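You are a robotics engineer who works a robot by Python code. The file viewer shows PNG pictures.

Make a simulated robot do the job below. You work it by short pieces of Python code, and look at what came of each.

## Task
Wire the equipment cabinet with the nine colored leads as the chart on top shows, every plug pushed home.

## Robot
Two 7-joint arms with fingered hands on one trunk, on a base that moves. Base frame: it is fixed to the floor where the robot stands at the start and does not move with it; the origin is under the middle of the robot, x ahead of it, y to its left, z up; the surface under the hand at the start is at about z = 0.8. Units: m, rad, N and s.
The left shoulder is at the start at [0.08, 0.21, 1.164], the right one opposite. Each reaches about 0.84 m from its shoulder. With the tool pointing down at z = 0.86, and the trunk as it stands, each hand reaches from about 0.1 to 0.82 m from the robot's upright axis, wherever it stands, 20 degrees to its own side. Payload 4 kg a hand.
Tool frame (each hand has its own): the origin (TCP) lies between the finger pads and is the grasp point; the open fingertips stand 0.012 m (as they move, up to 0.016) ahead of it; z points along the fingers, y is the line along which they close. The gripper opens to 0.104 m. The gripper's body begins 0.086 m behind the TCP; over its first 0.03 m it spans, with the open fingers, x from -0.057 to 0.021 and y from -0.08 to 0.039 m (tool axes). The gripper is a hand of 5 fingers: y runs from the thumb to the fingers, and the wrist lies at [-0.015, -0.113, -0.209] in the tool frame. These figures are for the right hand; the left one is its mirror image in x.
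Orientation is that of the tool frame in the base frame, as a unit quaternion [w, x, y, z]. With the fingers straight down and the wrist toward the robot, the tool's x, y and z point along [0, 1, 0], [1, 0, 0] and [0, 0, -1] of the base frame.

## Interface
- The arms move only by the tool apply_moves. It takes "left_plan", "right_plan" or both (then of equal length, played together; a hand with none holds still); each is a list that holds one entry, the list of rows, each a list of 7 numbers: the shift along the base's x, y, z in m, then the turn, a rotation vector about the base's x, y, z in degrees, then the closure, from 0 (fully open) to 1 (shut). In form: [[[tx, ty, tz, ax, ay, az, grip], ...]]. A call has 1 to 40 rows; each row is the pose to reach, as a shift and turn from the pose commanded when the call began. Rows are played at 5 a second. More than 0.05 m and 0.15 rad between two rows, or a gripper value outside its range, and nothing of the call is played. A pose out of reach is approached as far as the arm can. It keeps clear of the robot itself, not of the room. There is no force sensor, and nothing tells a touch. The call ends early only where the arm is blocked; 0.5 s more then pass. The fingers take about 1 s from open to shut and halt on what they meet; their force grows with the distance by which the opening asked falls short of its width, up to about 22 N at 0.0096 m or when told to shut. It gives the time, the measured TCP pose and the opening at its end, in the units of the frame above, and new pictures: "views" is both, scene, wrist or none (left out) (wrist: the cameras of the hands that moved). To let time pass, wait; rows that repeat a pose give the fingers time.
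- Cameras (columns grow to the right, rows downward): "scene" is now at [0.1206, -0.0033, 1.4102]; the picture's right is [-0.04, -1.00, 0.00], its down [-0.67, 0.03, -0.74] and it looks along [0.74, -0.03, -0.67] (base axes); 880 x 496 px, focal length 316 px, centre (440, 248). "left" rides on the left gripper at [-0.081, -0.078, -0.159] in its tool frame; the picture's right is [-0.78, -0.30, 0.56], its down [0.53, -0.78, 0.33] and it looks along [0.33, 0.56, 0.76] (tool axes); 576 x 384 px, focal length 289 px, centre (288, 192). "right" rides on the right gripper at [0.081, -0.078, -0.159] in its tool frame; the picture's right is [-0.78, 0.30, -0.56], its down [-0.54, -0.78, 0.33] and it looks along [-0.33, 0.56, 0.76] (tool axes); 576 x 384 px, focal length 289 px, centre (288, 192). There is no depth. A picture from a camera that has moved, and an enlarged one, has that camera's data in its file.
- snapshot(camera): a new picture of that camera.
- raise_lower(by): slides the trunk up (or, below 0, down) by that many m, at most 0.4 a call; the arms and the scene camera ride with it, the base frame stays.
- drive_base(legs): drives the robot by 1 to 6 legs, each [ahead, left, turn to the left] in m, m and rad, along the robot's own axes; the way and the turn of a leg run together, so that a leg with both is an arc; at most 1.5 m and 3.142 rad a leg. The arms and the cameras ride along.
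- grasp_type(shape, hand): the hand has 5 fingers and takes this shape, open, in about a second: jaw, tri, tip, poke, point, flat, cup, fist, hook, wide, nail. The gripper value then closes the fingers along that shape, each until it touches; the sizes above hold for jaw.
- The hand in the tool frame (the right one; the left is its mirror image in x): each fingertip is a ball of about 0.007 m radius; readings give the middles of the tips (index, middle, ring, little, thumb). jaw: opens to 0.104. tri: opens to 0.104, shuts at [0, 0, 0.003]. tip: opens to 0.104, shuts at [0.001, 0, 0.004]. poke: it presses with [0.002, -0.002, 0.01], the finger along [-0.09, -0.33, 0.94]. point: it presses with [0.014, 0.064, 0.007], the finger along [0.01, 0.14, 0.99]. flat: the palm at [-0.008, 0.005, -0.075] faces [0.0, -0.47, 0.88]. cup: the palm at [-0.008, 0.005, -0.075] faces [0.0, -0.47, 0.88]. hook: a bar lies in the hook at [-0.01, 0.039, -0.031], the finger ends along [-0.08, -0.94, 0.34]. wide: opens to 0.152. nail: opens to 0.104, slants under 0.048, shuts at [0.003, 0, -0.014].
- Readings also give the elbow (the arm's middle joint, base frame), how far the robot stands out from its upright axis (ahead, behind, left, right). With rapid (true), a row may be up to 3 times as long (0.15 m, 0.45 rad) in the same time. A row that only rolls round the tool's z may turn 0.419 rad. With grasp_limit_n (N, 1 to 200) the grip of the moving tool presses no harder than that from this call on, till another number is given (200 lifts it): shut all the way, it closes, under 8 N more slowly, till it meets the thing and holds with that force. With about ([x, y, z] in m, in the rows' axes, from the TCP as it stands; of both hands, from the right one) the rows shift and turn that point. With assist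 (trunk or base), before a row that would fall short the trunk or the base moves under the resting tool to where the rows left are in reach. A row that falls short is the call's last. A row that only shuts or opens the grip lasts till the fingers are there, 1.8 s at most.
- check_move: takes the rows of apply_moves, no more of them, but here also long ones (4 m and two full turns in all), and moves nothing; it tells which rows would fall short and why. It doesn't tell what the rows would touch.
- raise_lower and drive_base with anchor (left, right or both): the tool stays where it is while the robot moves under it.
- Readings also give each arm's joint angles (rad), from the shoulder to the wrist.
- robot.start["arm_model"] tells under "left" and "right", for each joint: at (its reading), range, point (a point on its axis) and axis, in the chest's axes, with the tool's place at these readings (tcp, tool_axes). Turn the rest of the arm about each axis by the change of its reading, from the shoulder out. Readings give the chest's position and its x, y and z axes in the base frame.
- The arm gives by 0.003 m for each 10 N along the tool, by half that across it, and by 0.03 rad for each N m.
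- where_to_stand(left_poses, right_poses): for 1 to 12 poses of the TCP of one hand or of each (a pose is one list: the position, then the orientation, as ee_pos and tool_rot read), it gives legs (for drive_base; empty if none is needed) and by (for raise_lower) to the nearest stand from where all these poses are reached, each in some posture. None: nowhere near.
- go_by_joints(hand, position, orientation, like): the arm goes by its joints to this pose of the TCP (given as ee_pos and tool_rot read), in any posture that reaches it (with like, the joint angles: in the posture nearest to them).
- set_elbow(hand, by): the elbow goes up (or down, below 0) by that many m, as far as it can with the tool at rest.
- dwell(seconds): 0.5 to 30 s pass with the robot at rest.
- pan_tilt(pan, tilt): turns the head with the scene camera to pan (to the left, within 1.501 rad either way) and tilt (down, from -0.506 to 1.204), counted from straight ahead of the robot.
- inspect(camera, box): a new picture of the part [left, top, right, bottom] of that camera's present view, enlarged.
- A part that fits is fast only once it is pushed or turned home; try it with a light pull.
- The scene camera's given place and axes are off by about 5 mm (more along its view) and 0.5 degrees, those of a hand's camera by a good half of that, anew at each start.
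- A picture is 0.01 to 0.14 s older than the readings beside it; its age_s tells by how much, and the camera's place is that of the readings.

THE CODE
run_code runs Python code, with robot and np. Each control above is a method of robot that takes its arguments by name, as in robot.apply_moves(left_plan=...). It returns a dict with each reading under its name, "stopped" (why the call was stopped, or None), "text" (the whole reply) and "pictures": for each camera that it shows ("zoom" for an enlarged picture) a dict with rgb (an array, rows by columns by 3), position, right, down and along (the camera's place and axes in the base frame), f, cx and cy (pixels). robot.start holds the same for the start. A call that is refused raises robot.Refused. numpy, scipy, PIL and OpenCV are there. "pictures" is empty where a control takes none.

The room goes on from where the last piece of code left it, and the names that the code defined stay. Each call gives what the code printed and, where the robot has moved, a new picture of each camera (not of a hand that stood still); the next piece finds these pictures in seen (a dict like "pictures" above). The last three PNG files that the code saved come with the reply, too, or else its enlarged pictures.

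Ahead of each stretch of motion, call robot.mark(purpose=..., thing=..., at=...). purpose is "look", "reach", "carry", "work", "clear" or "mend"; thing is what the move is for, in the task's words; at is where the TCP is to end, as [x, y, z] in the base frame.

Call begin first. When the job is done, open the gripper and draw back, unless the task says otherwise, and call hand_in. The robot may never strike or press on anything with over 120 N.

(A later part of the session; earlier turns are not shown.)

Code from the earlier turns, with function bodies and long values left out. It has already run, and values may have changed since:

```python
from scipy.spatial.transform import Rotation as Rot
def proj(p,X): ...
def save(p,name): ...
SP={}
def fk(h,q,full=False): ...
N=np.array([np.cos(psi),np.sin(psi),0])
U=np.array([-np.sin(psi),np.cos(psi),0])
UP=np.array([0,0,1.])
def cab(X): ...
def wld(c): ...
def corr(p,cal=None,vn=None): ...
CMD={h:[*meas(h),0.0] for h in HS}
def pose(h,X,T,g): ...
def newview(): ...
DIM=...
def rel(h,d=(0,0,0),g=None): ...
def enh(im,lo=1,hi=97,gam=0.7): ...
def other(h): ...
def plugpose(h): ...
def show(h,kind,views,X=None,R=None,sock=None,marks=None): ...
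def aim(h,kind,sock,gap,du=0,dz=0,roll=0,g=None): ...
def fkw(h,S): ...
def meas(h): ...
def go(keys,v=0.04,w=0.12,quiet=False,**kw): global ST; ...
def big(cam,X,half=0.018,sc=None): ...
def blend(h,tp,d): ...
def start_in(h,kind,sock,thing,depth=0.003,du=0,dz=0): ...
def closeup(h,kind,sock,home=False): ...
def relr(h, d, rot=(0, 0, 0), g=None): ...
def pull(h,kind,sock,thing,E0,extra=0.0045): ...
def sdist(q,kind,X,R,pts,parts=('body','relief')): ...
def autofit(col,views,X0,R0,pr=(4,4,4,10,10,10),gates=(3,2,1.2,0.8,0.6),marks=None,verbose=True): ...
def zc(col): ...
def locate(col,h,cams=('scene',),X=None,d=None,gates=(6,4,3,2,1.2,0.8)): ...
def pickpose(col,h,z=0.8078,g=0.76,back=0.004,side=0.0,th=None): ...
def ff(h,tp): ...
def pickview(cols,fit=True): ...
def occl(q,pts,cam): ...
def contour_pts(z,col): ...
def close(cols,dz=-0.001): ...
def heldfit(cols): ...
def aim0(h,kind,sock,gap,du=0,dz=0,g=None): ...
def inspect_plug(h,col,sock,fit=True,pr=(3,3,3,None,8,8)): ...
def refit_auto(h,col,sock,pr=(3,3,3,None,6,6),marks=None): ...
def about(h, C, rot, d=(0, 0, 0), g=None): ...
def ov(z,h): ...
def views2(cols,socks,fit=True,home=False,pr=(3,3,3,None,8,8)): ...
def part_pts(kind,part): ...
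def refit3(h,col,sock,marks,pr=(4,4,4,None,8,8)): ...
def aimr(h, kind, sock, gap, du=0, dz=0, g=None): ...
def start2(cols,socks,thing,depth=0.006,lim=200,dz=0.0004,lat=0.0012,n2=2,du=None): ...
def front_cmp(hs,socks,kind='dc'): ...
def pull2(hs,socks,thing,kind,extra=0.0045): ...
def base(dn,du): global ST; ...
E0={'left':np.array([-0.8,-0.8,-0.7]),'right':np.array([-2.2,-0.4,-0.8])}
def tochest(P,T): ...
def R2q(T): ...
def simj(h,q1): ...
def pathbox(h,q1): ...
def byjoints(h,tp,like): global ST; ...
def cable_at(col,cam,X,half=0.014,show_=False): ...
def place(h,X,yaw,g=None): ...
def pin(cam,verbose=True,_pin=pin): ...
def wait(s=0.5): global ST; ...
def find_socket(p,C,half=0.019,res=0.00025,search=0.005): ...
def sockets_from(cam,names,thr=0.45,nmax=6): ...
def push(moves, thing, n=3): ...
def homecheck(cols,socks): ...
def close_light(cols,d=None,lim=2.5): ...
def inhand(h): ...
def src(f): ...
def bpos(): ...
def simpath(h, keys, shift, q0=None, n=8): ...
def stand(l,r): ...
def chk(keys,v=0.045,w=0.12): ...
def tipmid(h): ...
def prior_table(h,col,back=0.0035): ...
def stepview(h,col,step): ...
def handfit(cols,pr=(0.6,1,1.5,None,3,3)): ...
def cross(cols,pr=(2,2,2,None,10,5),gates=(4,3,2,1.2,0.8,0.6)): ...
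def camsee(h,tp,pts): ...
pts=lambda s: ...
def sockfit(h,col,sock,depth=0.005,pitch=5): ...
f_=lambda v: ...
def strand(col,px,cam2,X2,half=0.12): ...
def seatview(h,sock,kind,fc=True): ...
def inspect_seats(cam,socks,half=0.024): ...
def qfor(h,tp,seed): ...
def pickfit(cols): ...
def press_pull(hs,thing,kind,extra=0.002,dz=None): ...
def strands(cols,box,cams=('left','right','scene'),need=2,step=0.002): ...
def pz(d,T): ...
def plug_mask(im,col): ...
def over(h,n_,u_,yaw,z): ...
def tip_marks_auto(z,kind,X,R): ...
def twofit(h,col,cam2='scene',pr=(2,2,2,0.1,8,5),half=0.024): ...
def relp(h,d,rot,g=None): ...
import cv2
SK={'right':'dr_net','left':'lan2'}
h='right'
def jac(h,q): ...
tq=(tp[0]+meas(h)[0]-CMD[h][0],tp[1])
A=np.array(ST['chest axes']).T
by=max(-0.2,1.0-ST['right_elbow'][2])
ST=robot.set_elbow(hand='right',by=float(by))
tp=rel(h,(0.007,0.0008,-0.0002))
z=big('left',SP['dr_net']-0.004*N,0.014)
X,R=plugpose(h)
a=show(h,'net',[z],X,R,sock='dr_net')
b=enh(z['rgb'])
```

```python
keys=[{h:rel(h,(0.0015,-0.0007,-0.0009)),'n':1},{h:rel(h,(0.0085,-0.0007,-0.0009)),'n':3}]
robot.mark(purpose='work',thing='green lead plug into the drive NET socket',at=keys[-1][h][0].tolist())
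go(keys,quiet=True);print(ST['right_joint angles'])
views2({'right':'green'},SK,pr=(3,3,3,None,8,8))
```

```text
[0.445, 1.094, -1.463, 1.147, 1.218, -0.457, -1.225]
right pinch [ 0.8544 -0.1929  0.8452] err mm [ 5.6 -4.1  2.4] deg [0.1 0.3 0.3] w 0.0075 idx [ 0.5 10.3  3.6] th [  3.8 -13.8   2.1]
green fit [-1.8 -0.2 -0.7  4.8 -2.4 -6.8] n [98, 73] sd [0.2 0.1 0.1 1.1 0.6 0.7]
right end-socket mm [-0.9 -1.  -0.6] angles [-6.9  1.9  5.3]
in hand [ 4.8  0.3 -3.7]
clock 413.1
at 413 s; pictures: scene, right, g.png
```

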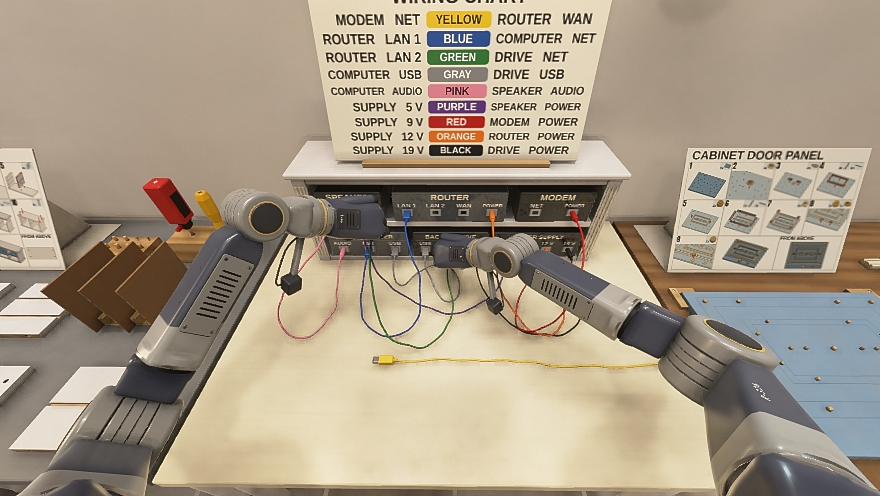

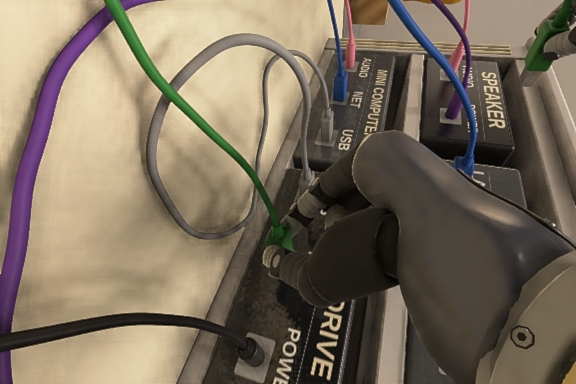

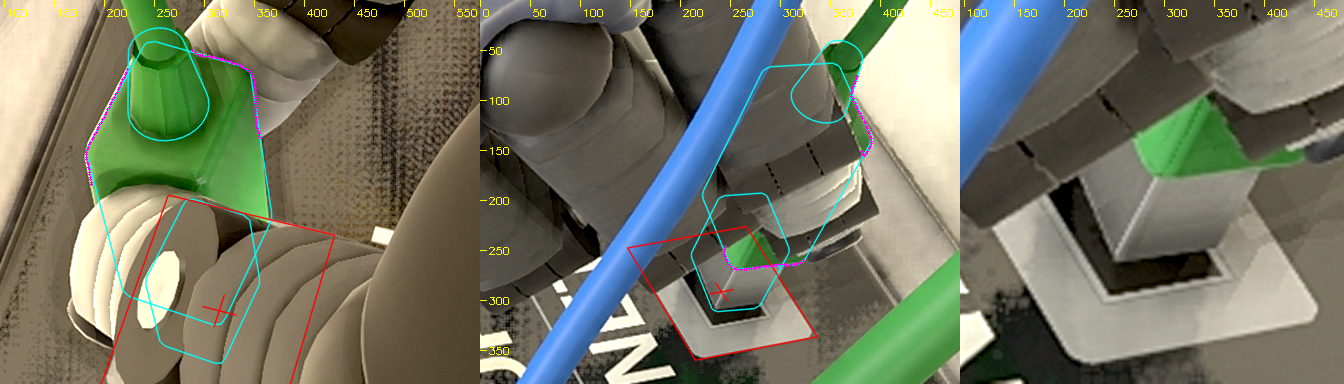

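```python
keys=[{h:rel(h,(-0.0075,0.0008,0.0006)),'n':3}]
robot.mark(purpose='mend',thing='green lead plug at the drive NET socket',at=keys[-1][h][0].tolist())
go(keys,quiet=True)
views2({'right':'green'},SK,pr=(3,3,3,None,8,8))
def zoomtip(h,sock,half=0.012):
    z=big(other(h),SP[sock]-0.003*N,half);X,R=plugpose(h)
    a=show(h,'net',[z],X,R,sock=sock);b=enh(z['rgb']).copy();q=corr(z)
    D=DIM['net'];pts=np.array([proj(q,SP[sock]+su*0.0062*U+sz*0.0044*UP) for su,sz in((1,1),(1,-1),(-1,-1),(-1,1))])
    cv2.polylines(a,[np.round(pts).astype(np.int32)],True,(255,0,255),1)
    save(cv2.resize(np.hstack([a,b]),None,fx=1.5,fy=1.5,interpolation=cv2.INTER_CUBIC),'a.png')
zoomtip(h,'dr_net')
```

```text
right pinch [ 0.8518 -0.1952  0.8452] err mm [10.6 -7.3  1.9] deg [ 0.   0.1 -0. ] w 0.0075 idx [ 0.5 10.3  3.6] th [  1.5 -12.6   3. ]
green fit [ 1.5  0.1  0.2 -1.4  2.5  3.2] n [92, 67] sd [0.2 0.1 0.1 1.  0.5 0.9]
right end-socket mm [-1.8 -2.  -1.2] angles [-3.7 -0.2  3.9]
in hand [ 6.3  0.2 -3.4]
clock 414.0
at 414 s; pictures: scene, g.png, a.png
```

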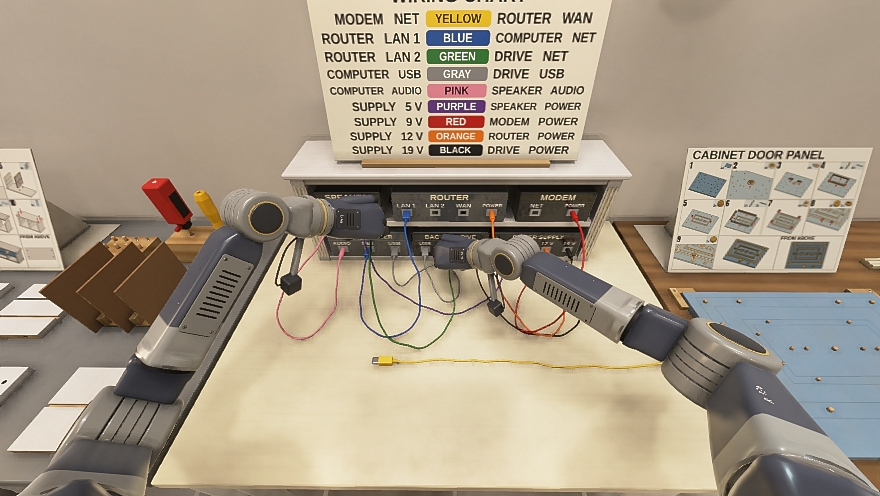

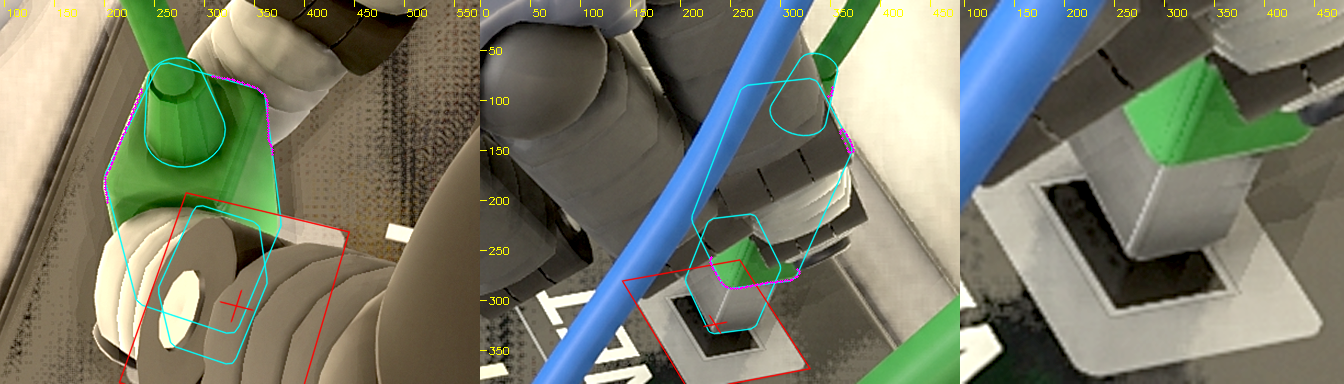

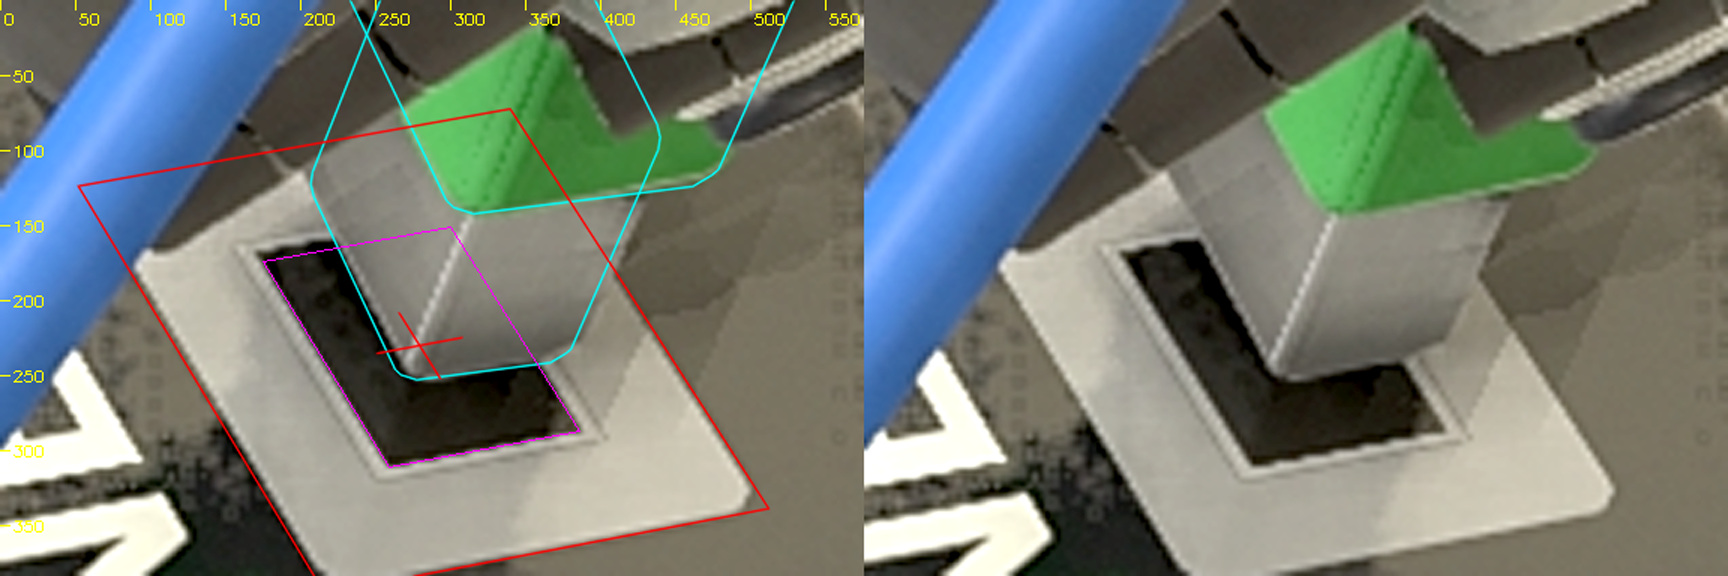

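```python
tp=aim(h,'net','dr_net',0.0022,0.0003,0.0003)
robot.mark(purpose='work',thing='green lead plug into the drive NET socket',at=tp[0].tolist())
go([{h:tp,'n':3}],quiet=True)
views2({'right':'green'},SK,pr=(3,3,3,None,8,8));zoomtip(h,'dr_net')
```

```text
right pinch [ 0.8511 -0.1951  0.8477] err mm [10.3 -7.7  3. ] deg [0.  0.3 0.1] w 0.0075 idx [ 0.5 10.3  3.6] th [  0.9 -13.2   3. ]
green fit [-0.1  0.1  0.3 -1.9 -0.8  1.4] n [99, 49] sd [0.3 0.1 0.2 1.1 0.7 1.4]
right end-socket mm [-2.5  0.7  1.9] angles [ 1.6  0.7 -1.9]
in hand [ 6.3  0.5 -3.2]
clock 415.1
at 415 s; pictures: scene, right, g.png, a.png
```

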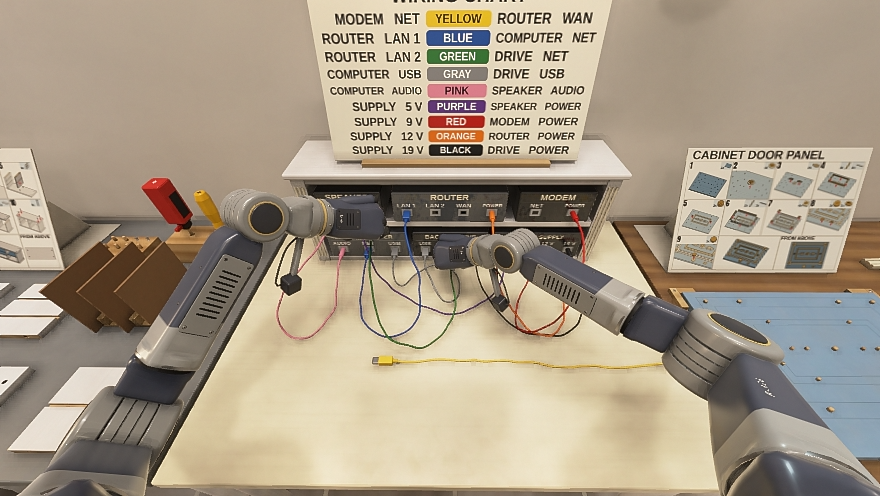

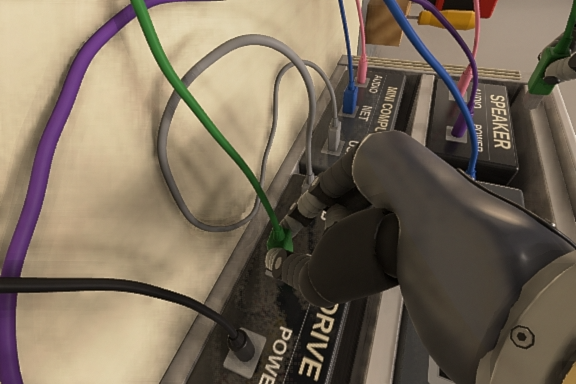

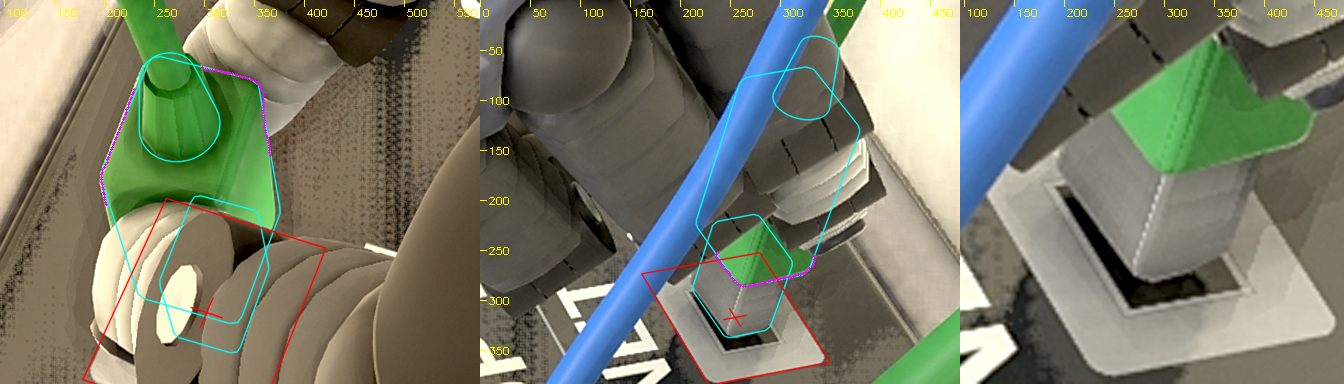

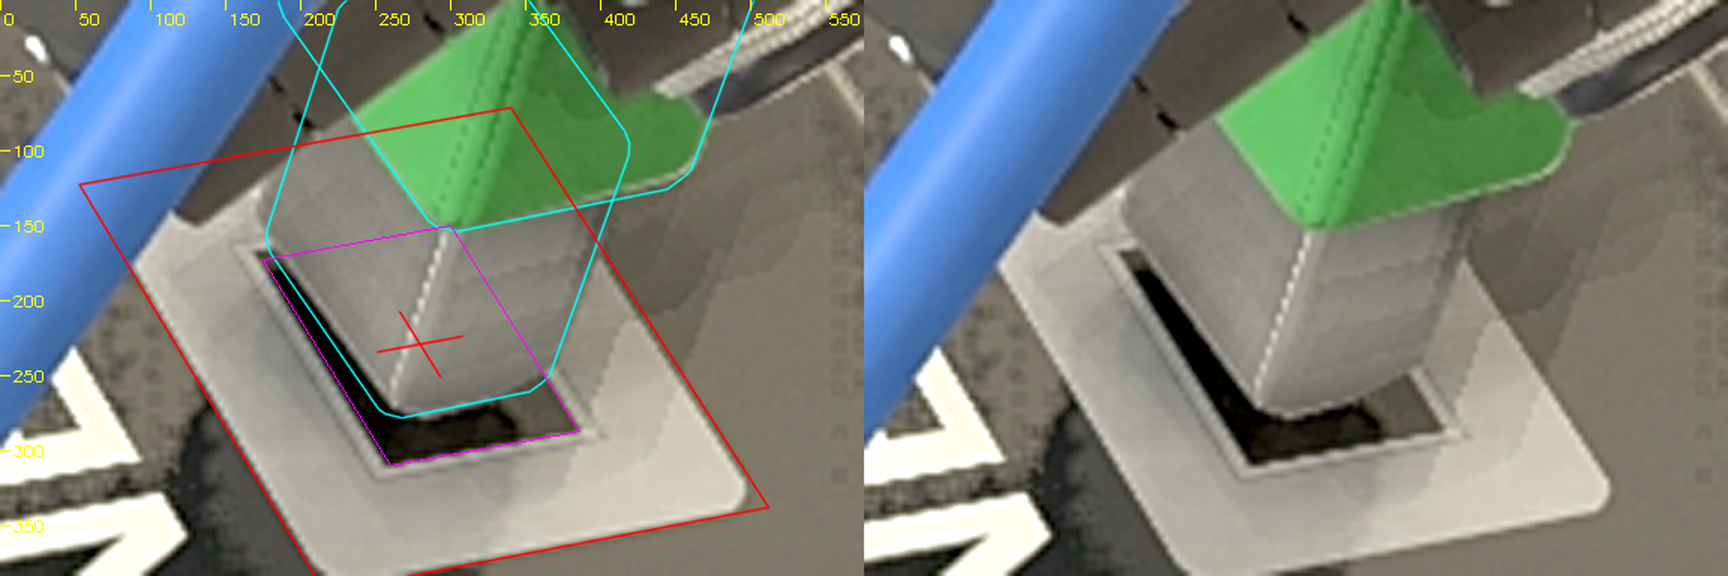

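```python
keys=[{h:rel(h,(0.0008,0.0001,-0.0012)),'n':1},{h:rel(h,(0.0055,0.0003,-0.0012)),'n':3}]
robot.mark(purpose='work',thing='green lead plug into the drive NET socket',at=keys[-1][h][0].tolist())
go(keys,quiet=True)
views2({'right':'green'},SK,pr=(3,3,3,None,8,8));zoomtip(h,'dr_net')
```

```text
right pinch [ 0.8525 -0.1942  0.8458] err mm [ 6.2 -7.   2.3] deg [0.  0.5 0.2] w 0.0064 idx [ 1.9 10.3  3.5] th [ -0.9 -14.    3.1]
green fit [ 0.2 -0.1  0.8 -6.1 -1.2  4.4] n [107, 51] sd [0.2 0.1 0.1 1.2 0.6 0.9]
right end-socket mm [-1.1  3.7  1.2] angles [ 6.3  1.3 -8.1]
in hand [ 6.4  0.4 -2.4]
clock 416.3
at 416 s; pictures: scene, g.png, a.png
```

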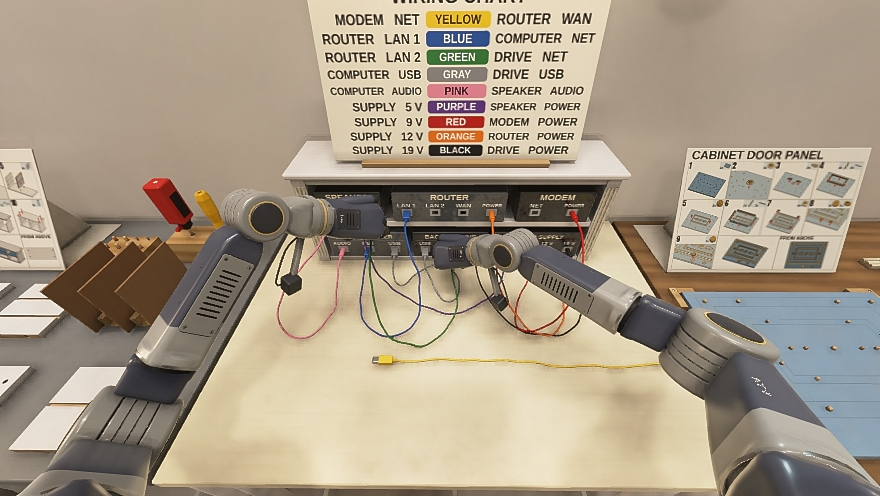

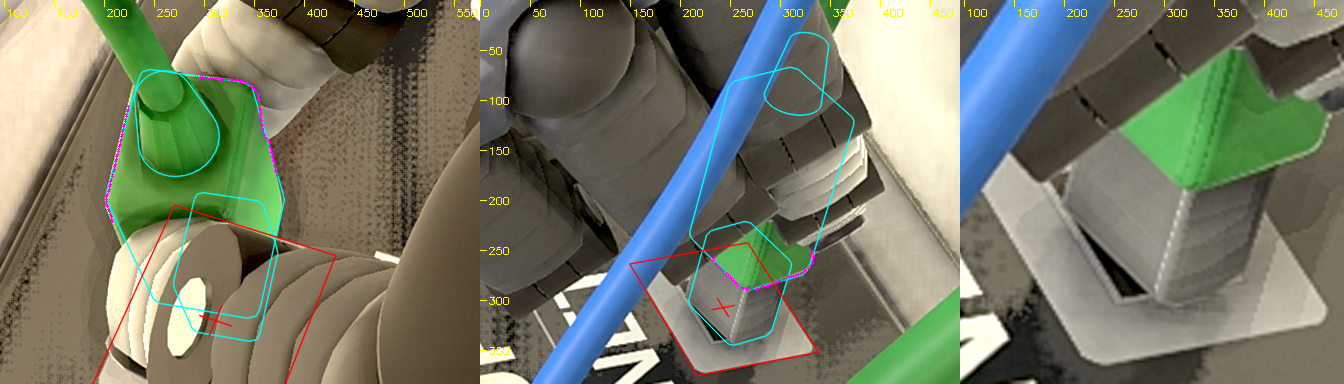

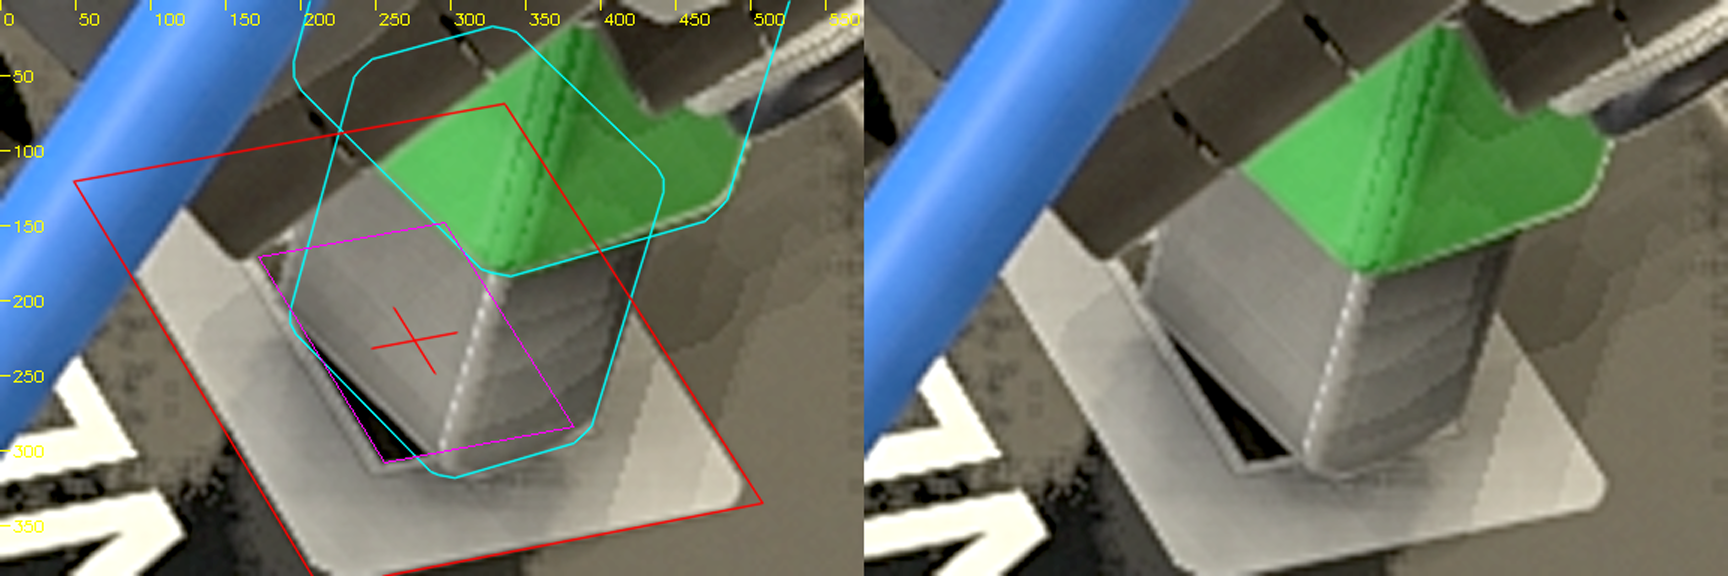

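```python
keys=[{h:rel(h,(-0.002,-0.0004,0.0005)),'n':1},{h:rel(h,(-0.002,-0.0016,0.0009)),'n':2}]
robot.mark(purpose='work',thing='green lead plug into the drive NET socket',at=keys[-1][h][0].tolist())
go(keys,quiet=True)
views2({'right':'green'},SK,pr=(3,3,3,None,8,8));zoomtip(h,'dr_net')
```

```text
right pinch [ 0.8525 -0.1941  0.8463] err mm [ 8.2 -5.4  1.9] deg [0.1 0.4 0.3] w 0.0063 idx [ 1.9 10.3  3.5] th [  0.3 -13.8   3.1]
green fit [-0.1 -0.2 -0.4  1.3  0.1  0.2] n [99, 53] sd [0.2 0.1 0.1 1.2 0.7 1. ]
right end-socket mm [-1.2  3.6  1.2] angles [ 6.5  1.3 -6.8]
in hand [ 6.4  0.1 -2.7]
clock 417.2
at 417 s; pictures: scene, g.png, a.png
```

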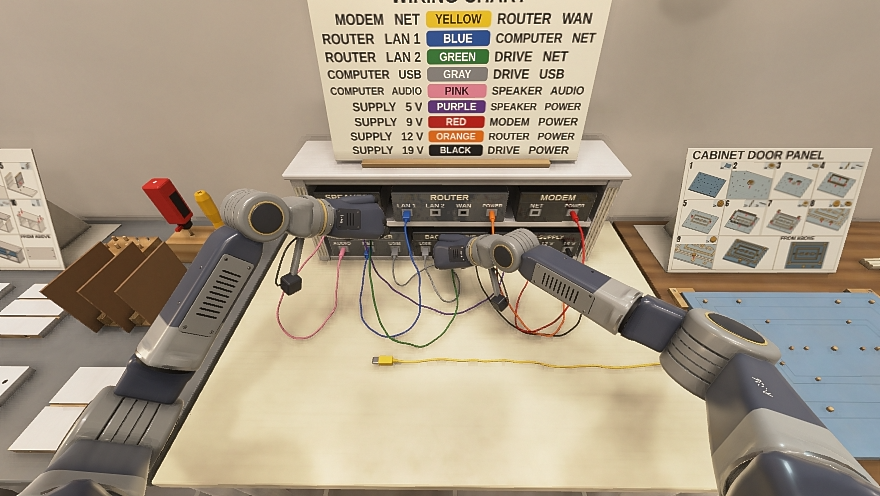

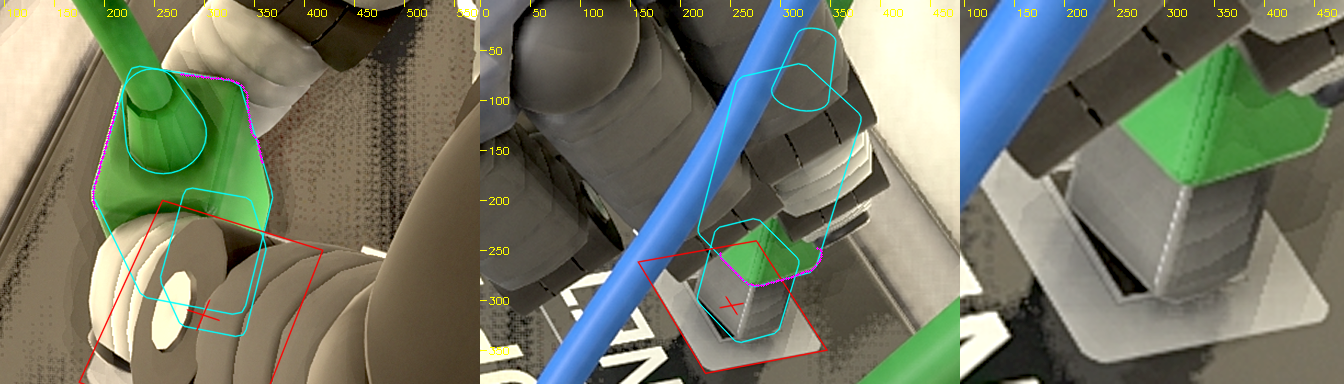

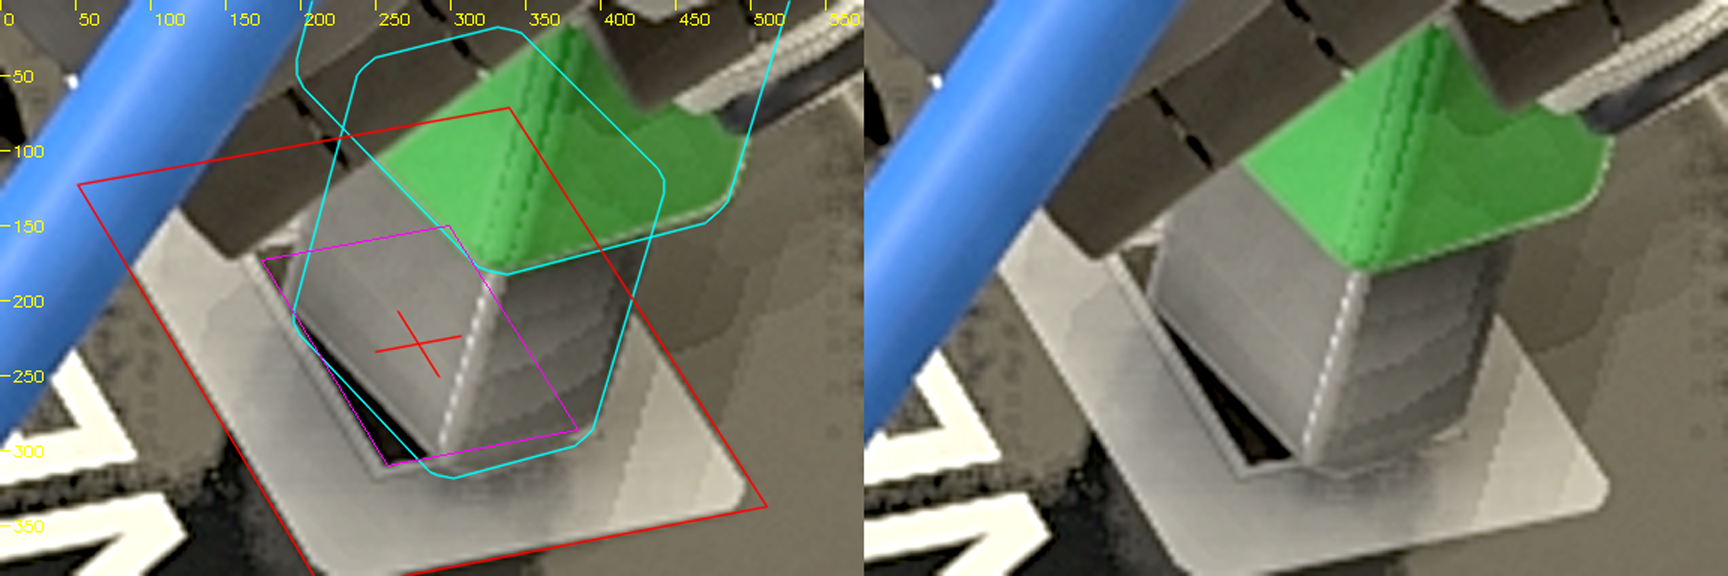

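```python
Tn=Rot.from_rotvec(wld(np.radians([3.9,0.0,-3.7]))).as_matrix()@CMD[h][1]
E0[h]=np.array([10.1,-6.0,3.4])
tp=ff(h,pose(h,wld([0.8504,-0.1943,0.8470]),Tn,None))
print(cab(tp[0]-CMD[h][0])*1e3)
keys=[{h:rel(h,(-0.004,0,0)),'n':1},{h:blend(h,tp,(-0.005,0,0)),'n':2},{h:tp,'n':3}]
robot.mark(purpose='mend',thing='green lead plug at the drive NET socket',at=tp[0].tolist())
go(keys,quiet=True)
views2({'right':'green'},SK,pr=(3,3,3,None,8,8));zoomtip(h,'dr_net')
```

```text
[-4.0063  0.4587 -0.8172]
right pinch [ 0.8507 -0.1959  0.8457] err mm [10.4 -7.6  2.2] deg [-0.1  0.5  0.1] w 0.0065 idx [ 1.9 10.3  3.5] th [  0.3 -13.8   3.1]
green fit [ 0.5 -0.1  0.1  0.7  0.6 -0.4] n [95, 53] sd [0.2 0.1 0.1 1.2 0.7 1. ]
right end-socket mm [-2.3 -0.5  0.7] angles [ 2.   0.9 -2.3]
in hand [ 6.9 -0.2 -2.6]
clock 419.5
at 419 s; pictures: scene, right, g.png, a.png
```

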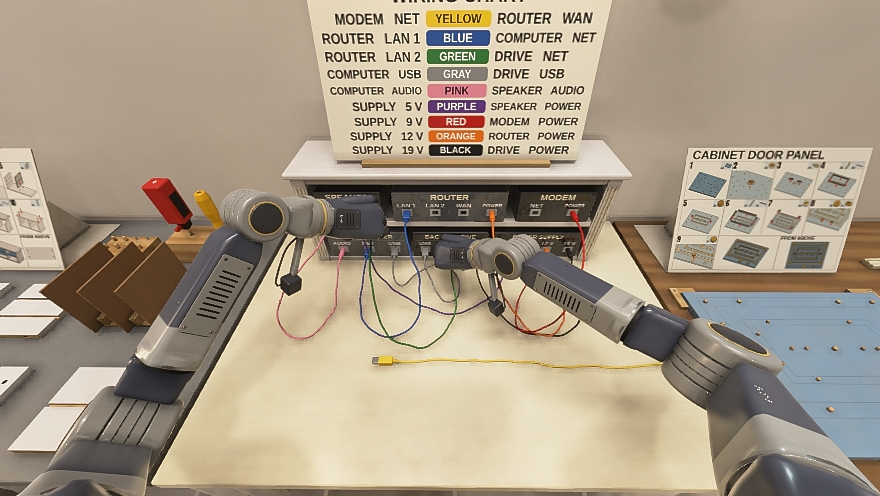

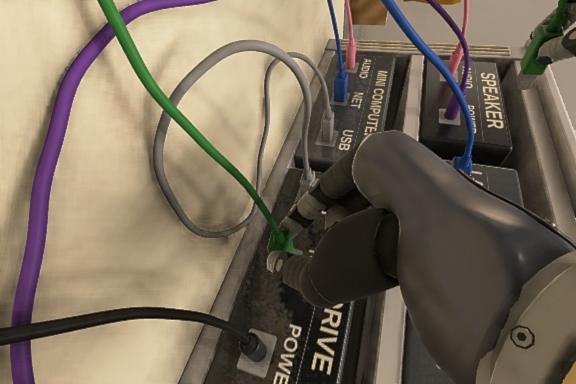

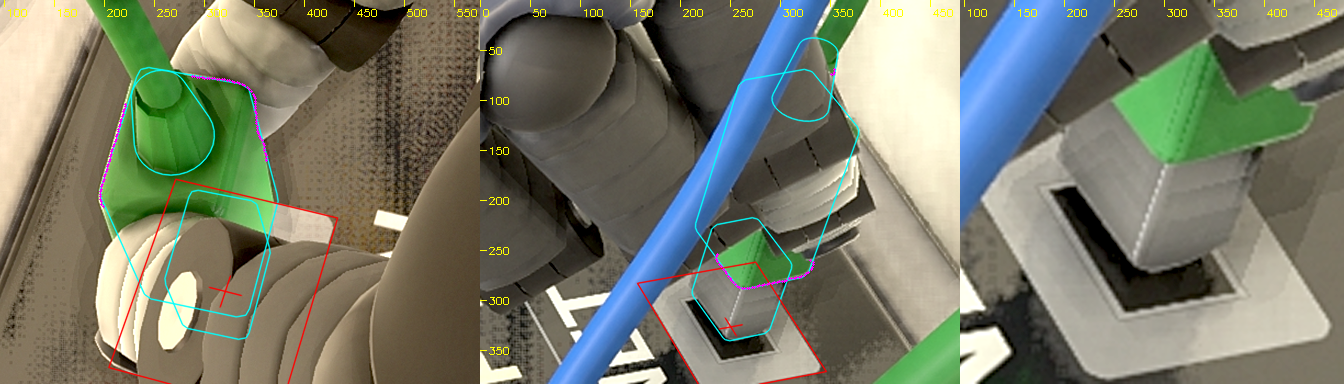

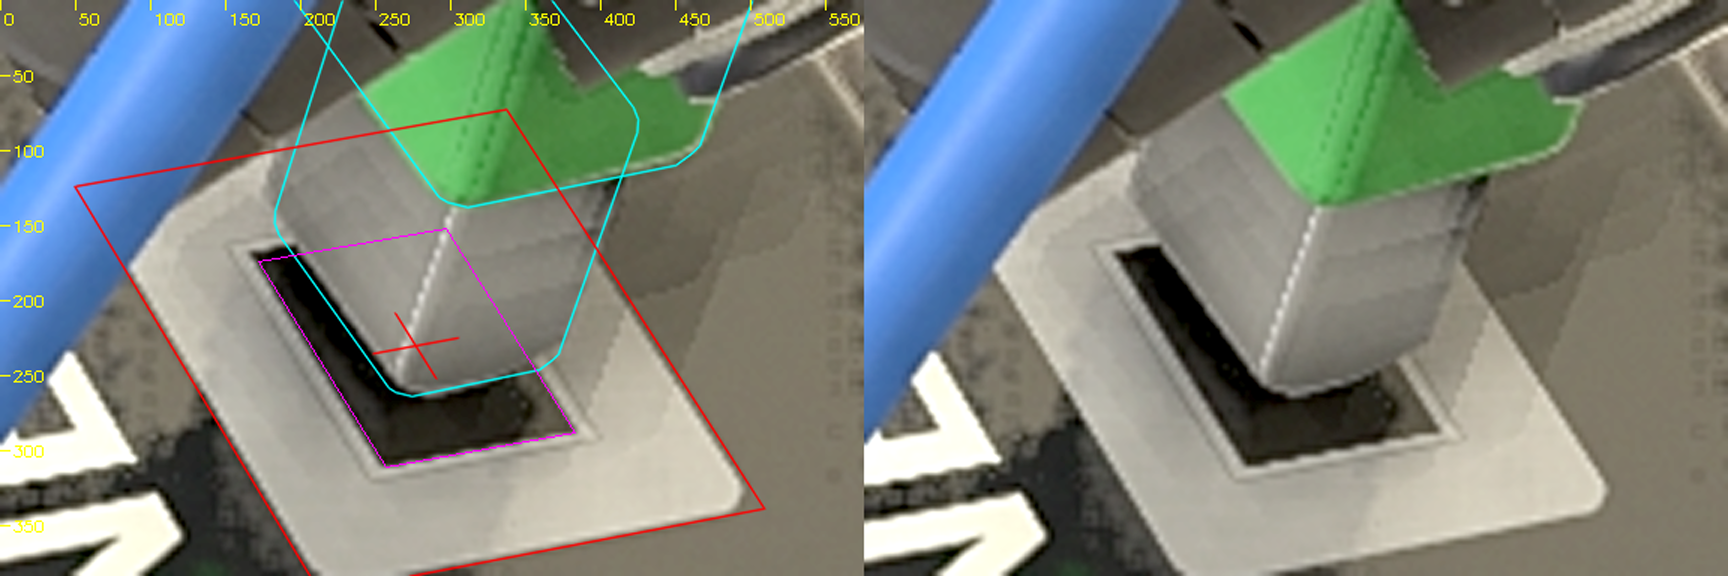

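```python
tp=rel(h,(0.0010,0.0015,0.0004))
robot.mark(purpose='work',thing='green lead plug into the drive NET socket',at=tp[0].tolist())
go([{h:tp,'n':2}],quiet=True)
views2({'right':'green'},SK,pr=(3,3,3,None,8,8));zoomtip(h,'dr_net')
```

```text
right pinch [ 0.8519 -0.1943  0.8458] err mm [10.6 -7.5  1.8] deg [-0.1  0.4  0.1] w 0.0065 idx [ 1.9 10.3  3.5] th [  0.5 -14.    3.6]
green fit [-0.6 -0.3 -0.1  1.6 -0.6 -1.6] n [98, 55] sd [0.2 0.1 0.1 1.2 0.7 0.9]
right end-socket mm [-1.7  0.   1. ] angles [ 0.5  1.6 -0.7]
in hand [ 6.4 -0.5 -2.7]
clock 420.1
at 420 s; pictures: scene, g.png, a.png
```

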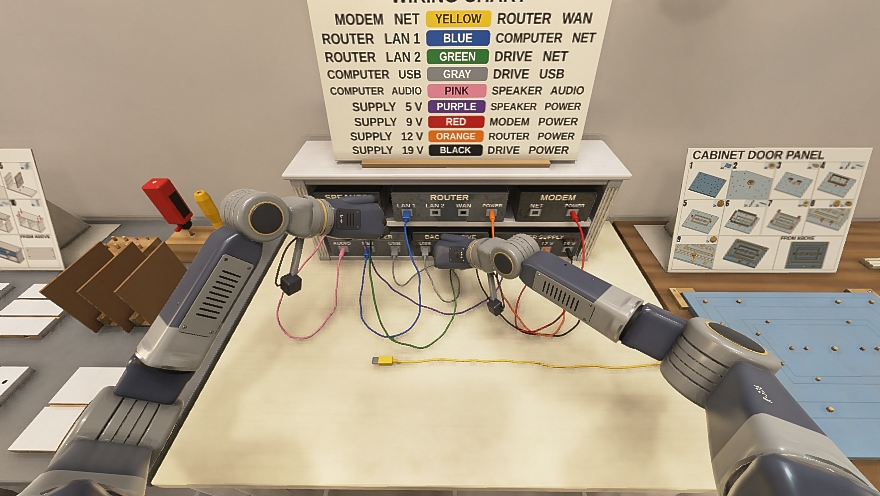

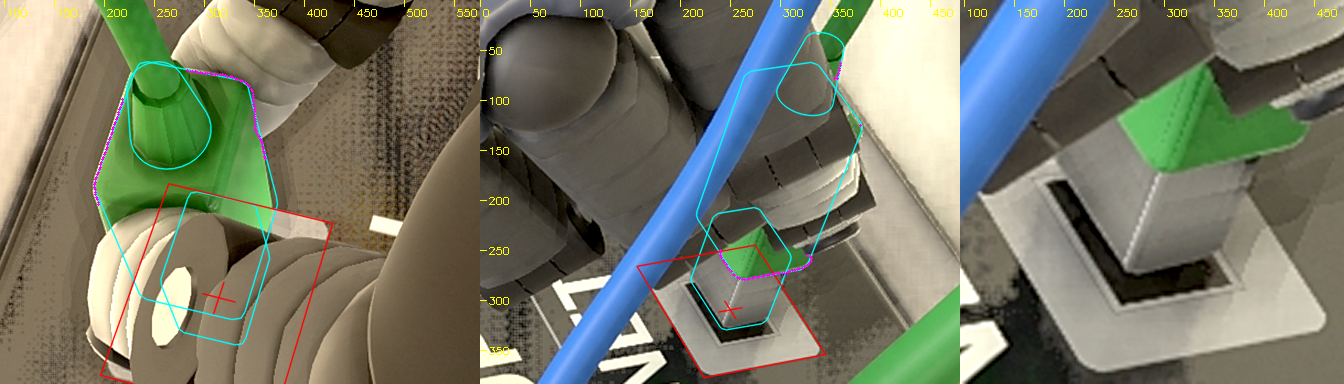

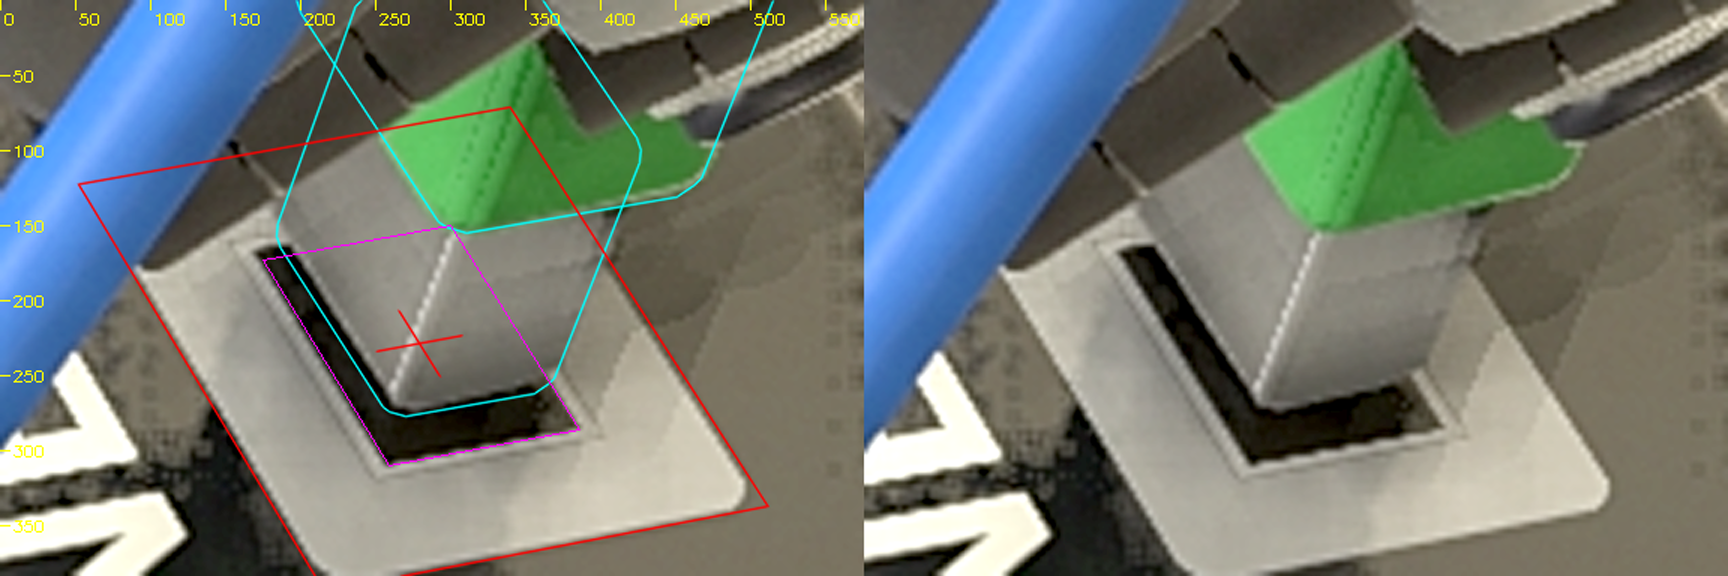

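```python
tp=rel(h,(0.0002,0.0013,0.0007))
robot.mark(purpose='work',thing='green lead plug into the drive NET socket',at=tp[0].tolist())
go([{h:tp,'n':1}],quiet=True)
views2({'right':'green'},SK,pr=(3,3,3,None,8,8));zoomtip(h,'dr_net')
```

```text
right pinch [ 0.8522 -0.1935  0.8474] err mm [10.7 -8.   2.8] deg [-0.1  0.4  0. ] w 0.0065 idx [ 1.9 10.3  3.5] th [  0.5 -14.    3.6]
green fit [ 0.2  0.1 -0.2  0.6  0.5  0.2] n [98, 54] sd [0.2 0.1 0.1 1.2 0.7 1. ]
right end-socket mm [-1.1  1.   2.2] angles [ 0.6  1.1 -0.1]
in hand [ 6.6 -0.4 -2.9]
clock 420.6
at 421 s; pictures: scene, g.png, a.png
```

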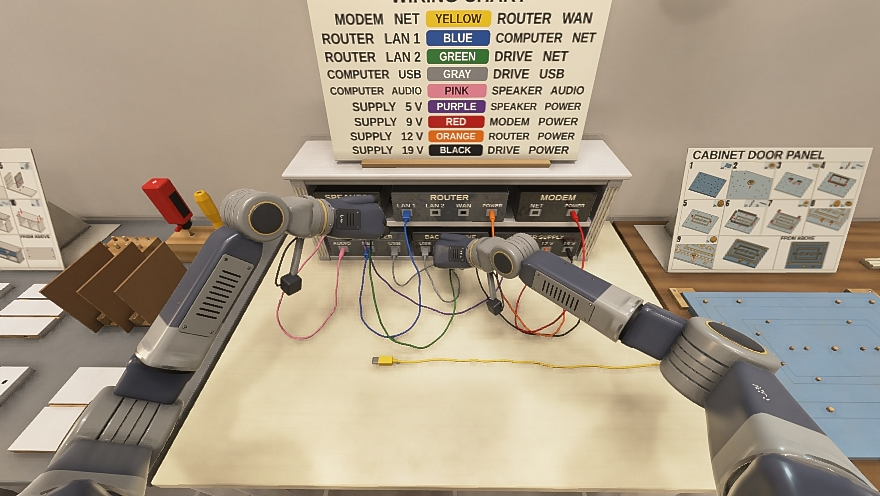

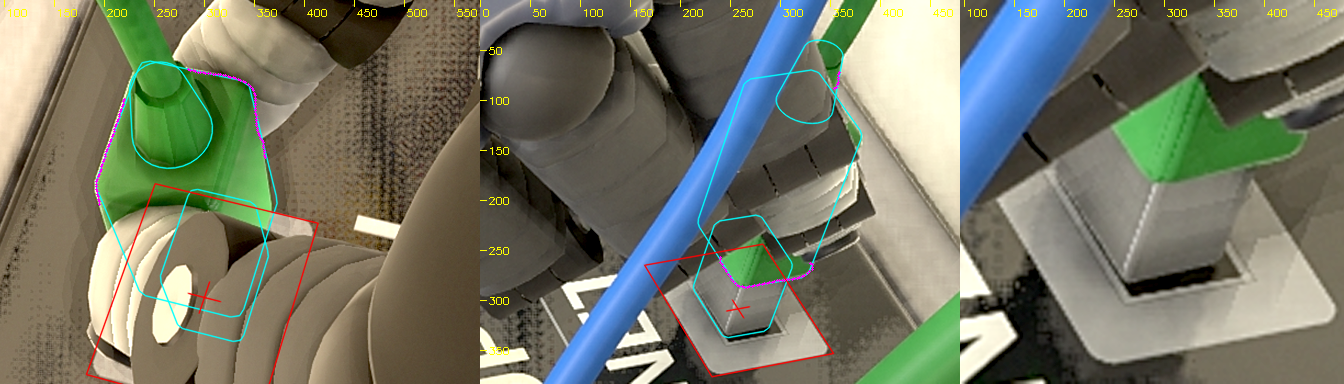

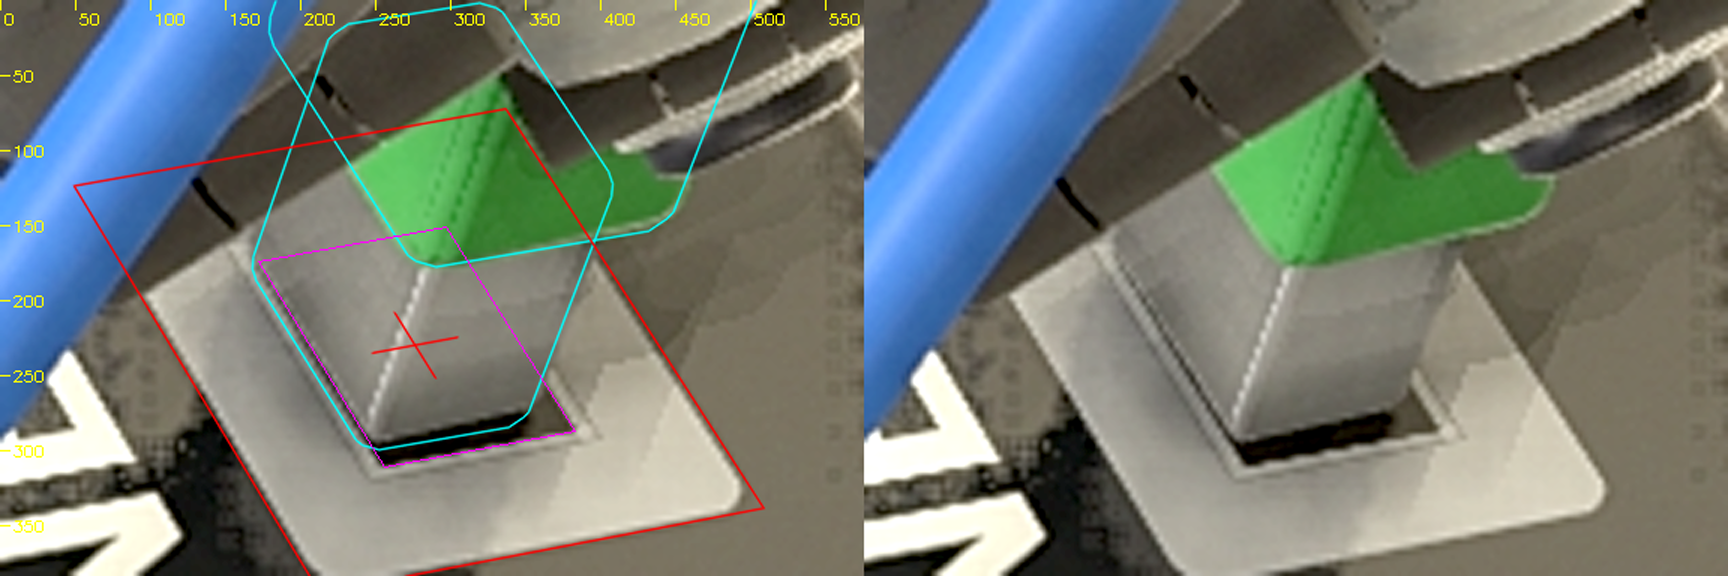

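```python
keys=[{h:rel(h,(0.0002,0.0004,-0.0009)),'n':2},{h:rel(h,(0.003,0.0004,-0.0009)),'n':2}]
robot.mark(purpose='work',thing='green lead plug into the drive NET socket',at=keys[-1][h][0].tolist())
go(keys,quiet=True)
views2({'right':'green'},SK,pr=(3,3,3,None,8,8));zoomtip(h,'dr_net')
```

```text
right pinch [ 0.8543 -0.1924  0.8464] err mm [ 9.8 -7.3  2.6] deg [-0.1  0.5  0.1] w 0.0069 idx [ 1.9 10.3  3.5] th [  0.5 -14.    3.6]
green fit [-0.4 -0.2 -0.   0.7  0.1 -0.9] n [100, 61] sd [0.2 0.1 0.1 1.1 0.6 0.8]
right end-socket mm [0.6 1.5 1. ] angles [-0.2  1.   0.6]
in hand [ 6.2 -0.6 -2.9]
clock 421.7
at 422 s; pictures: scene, g.png, a.png
```

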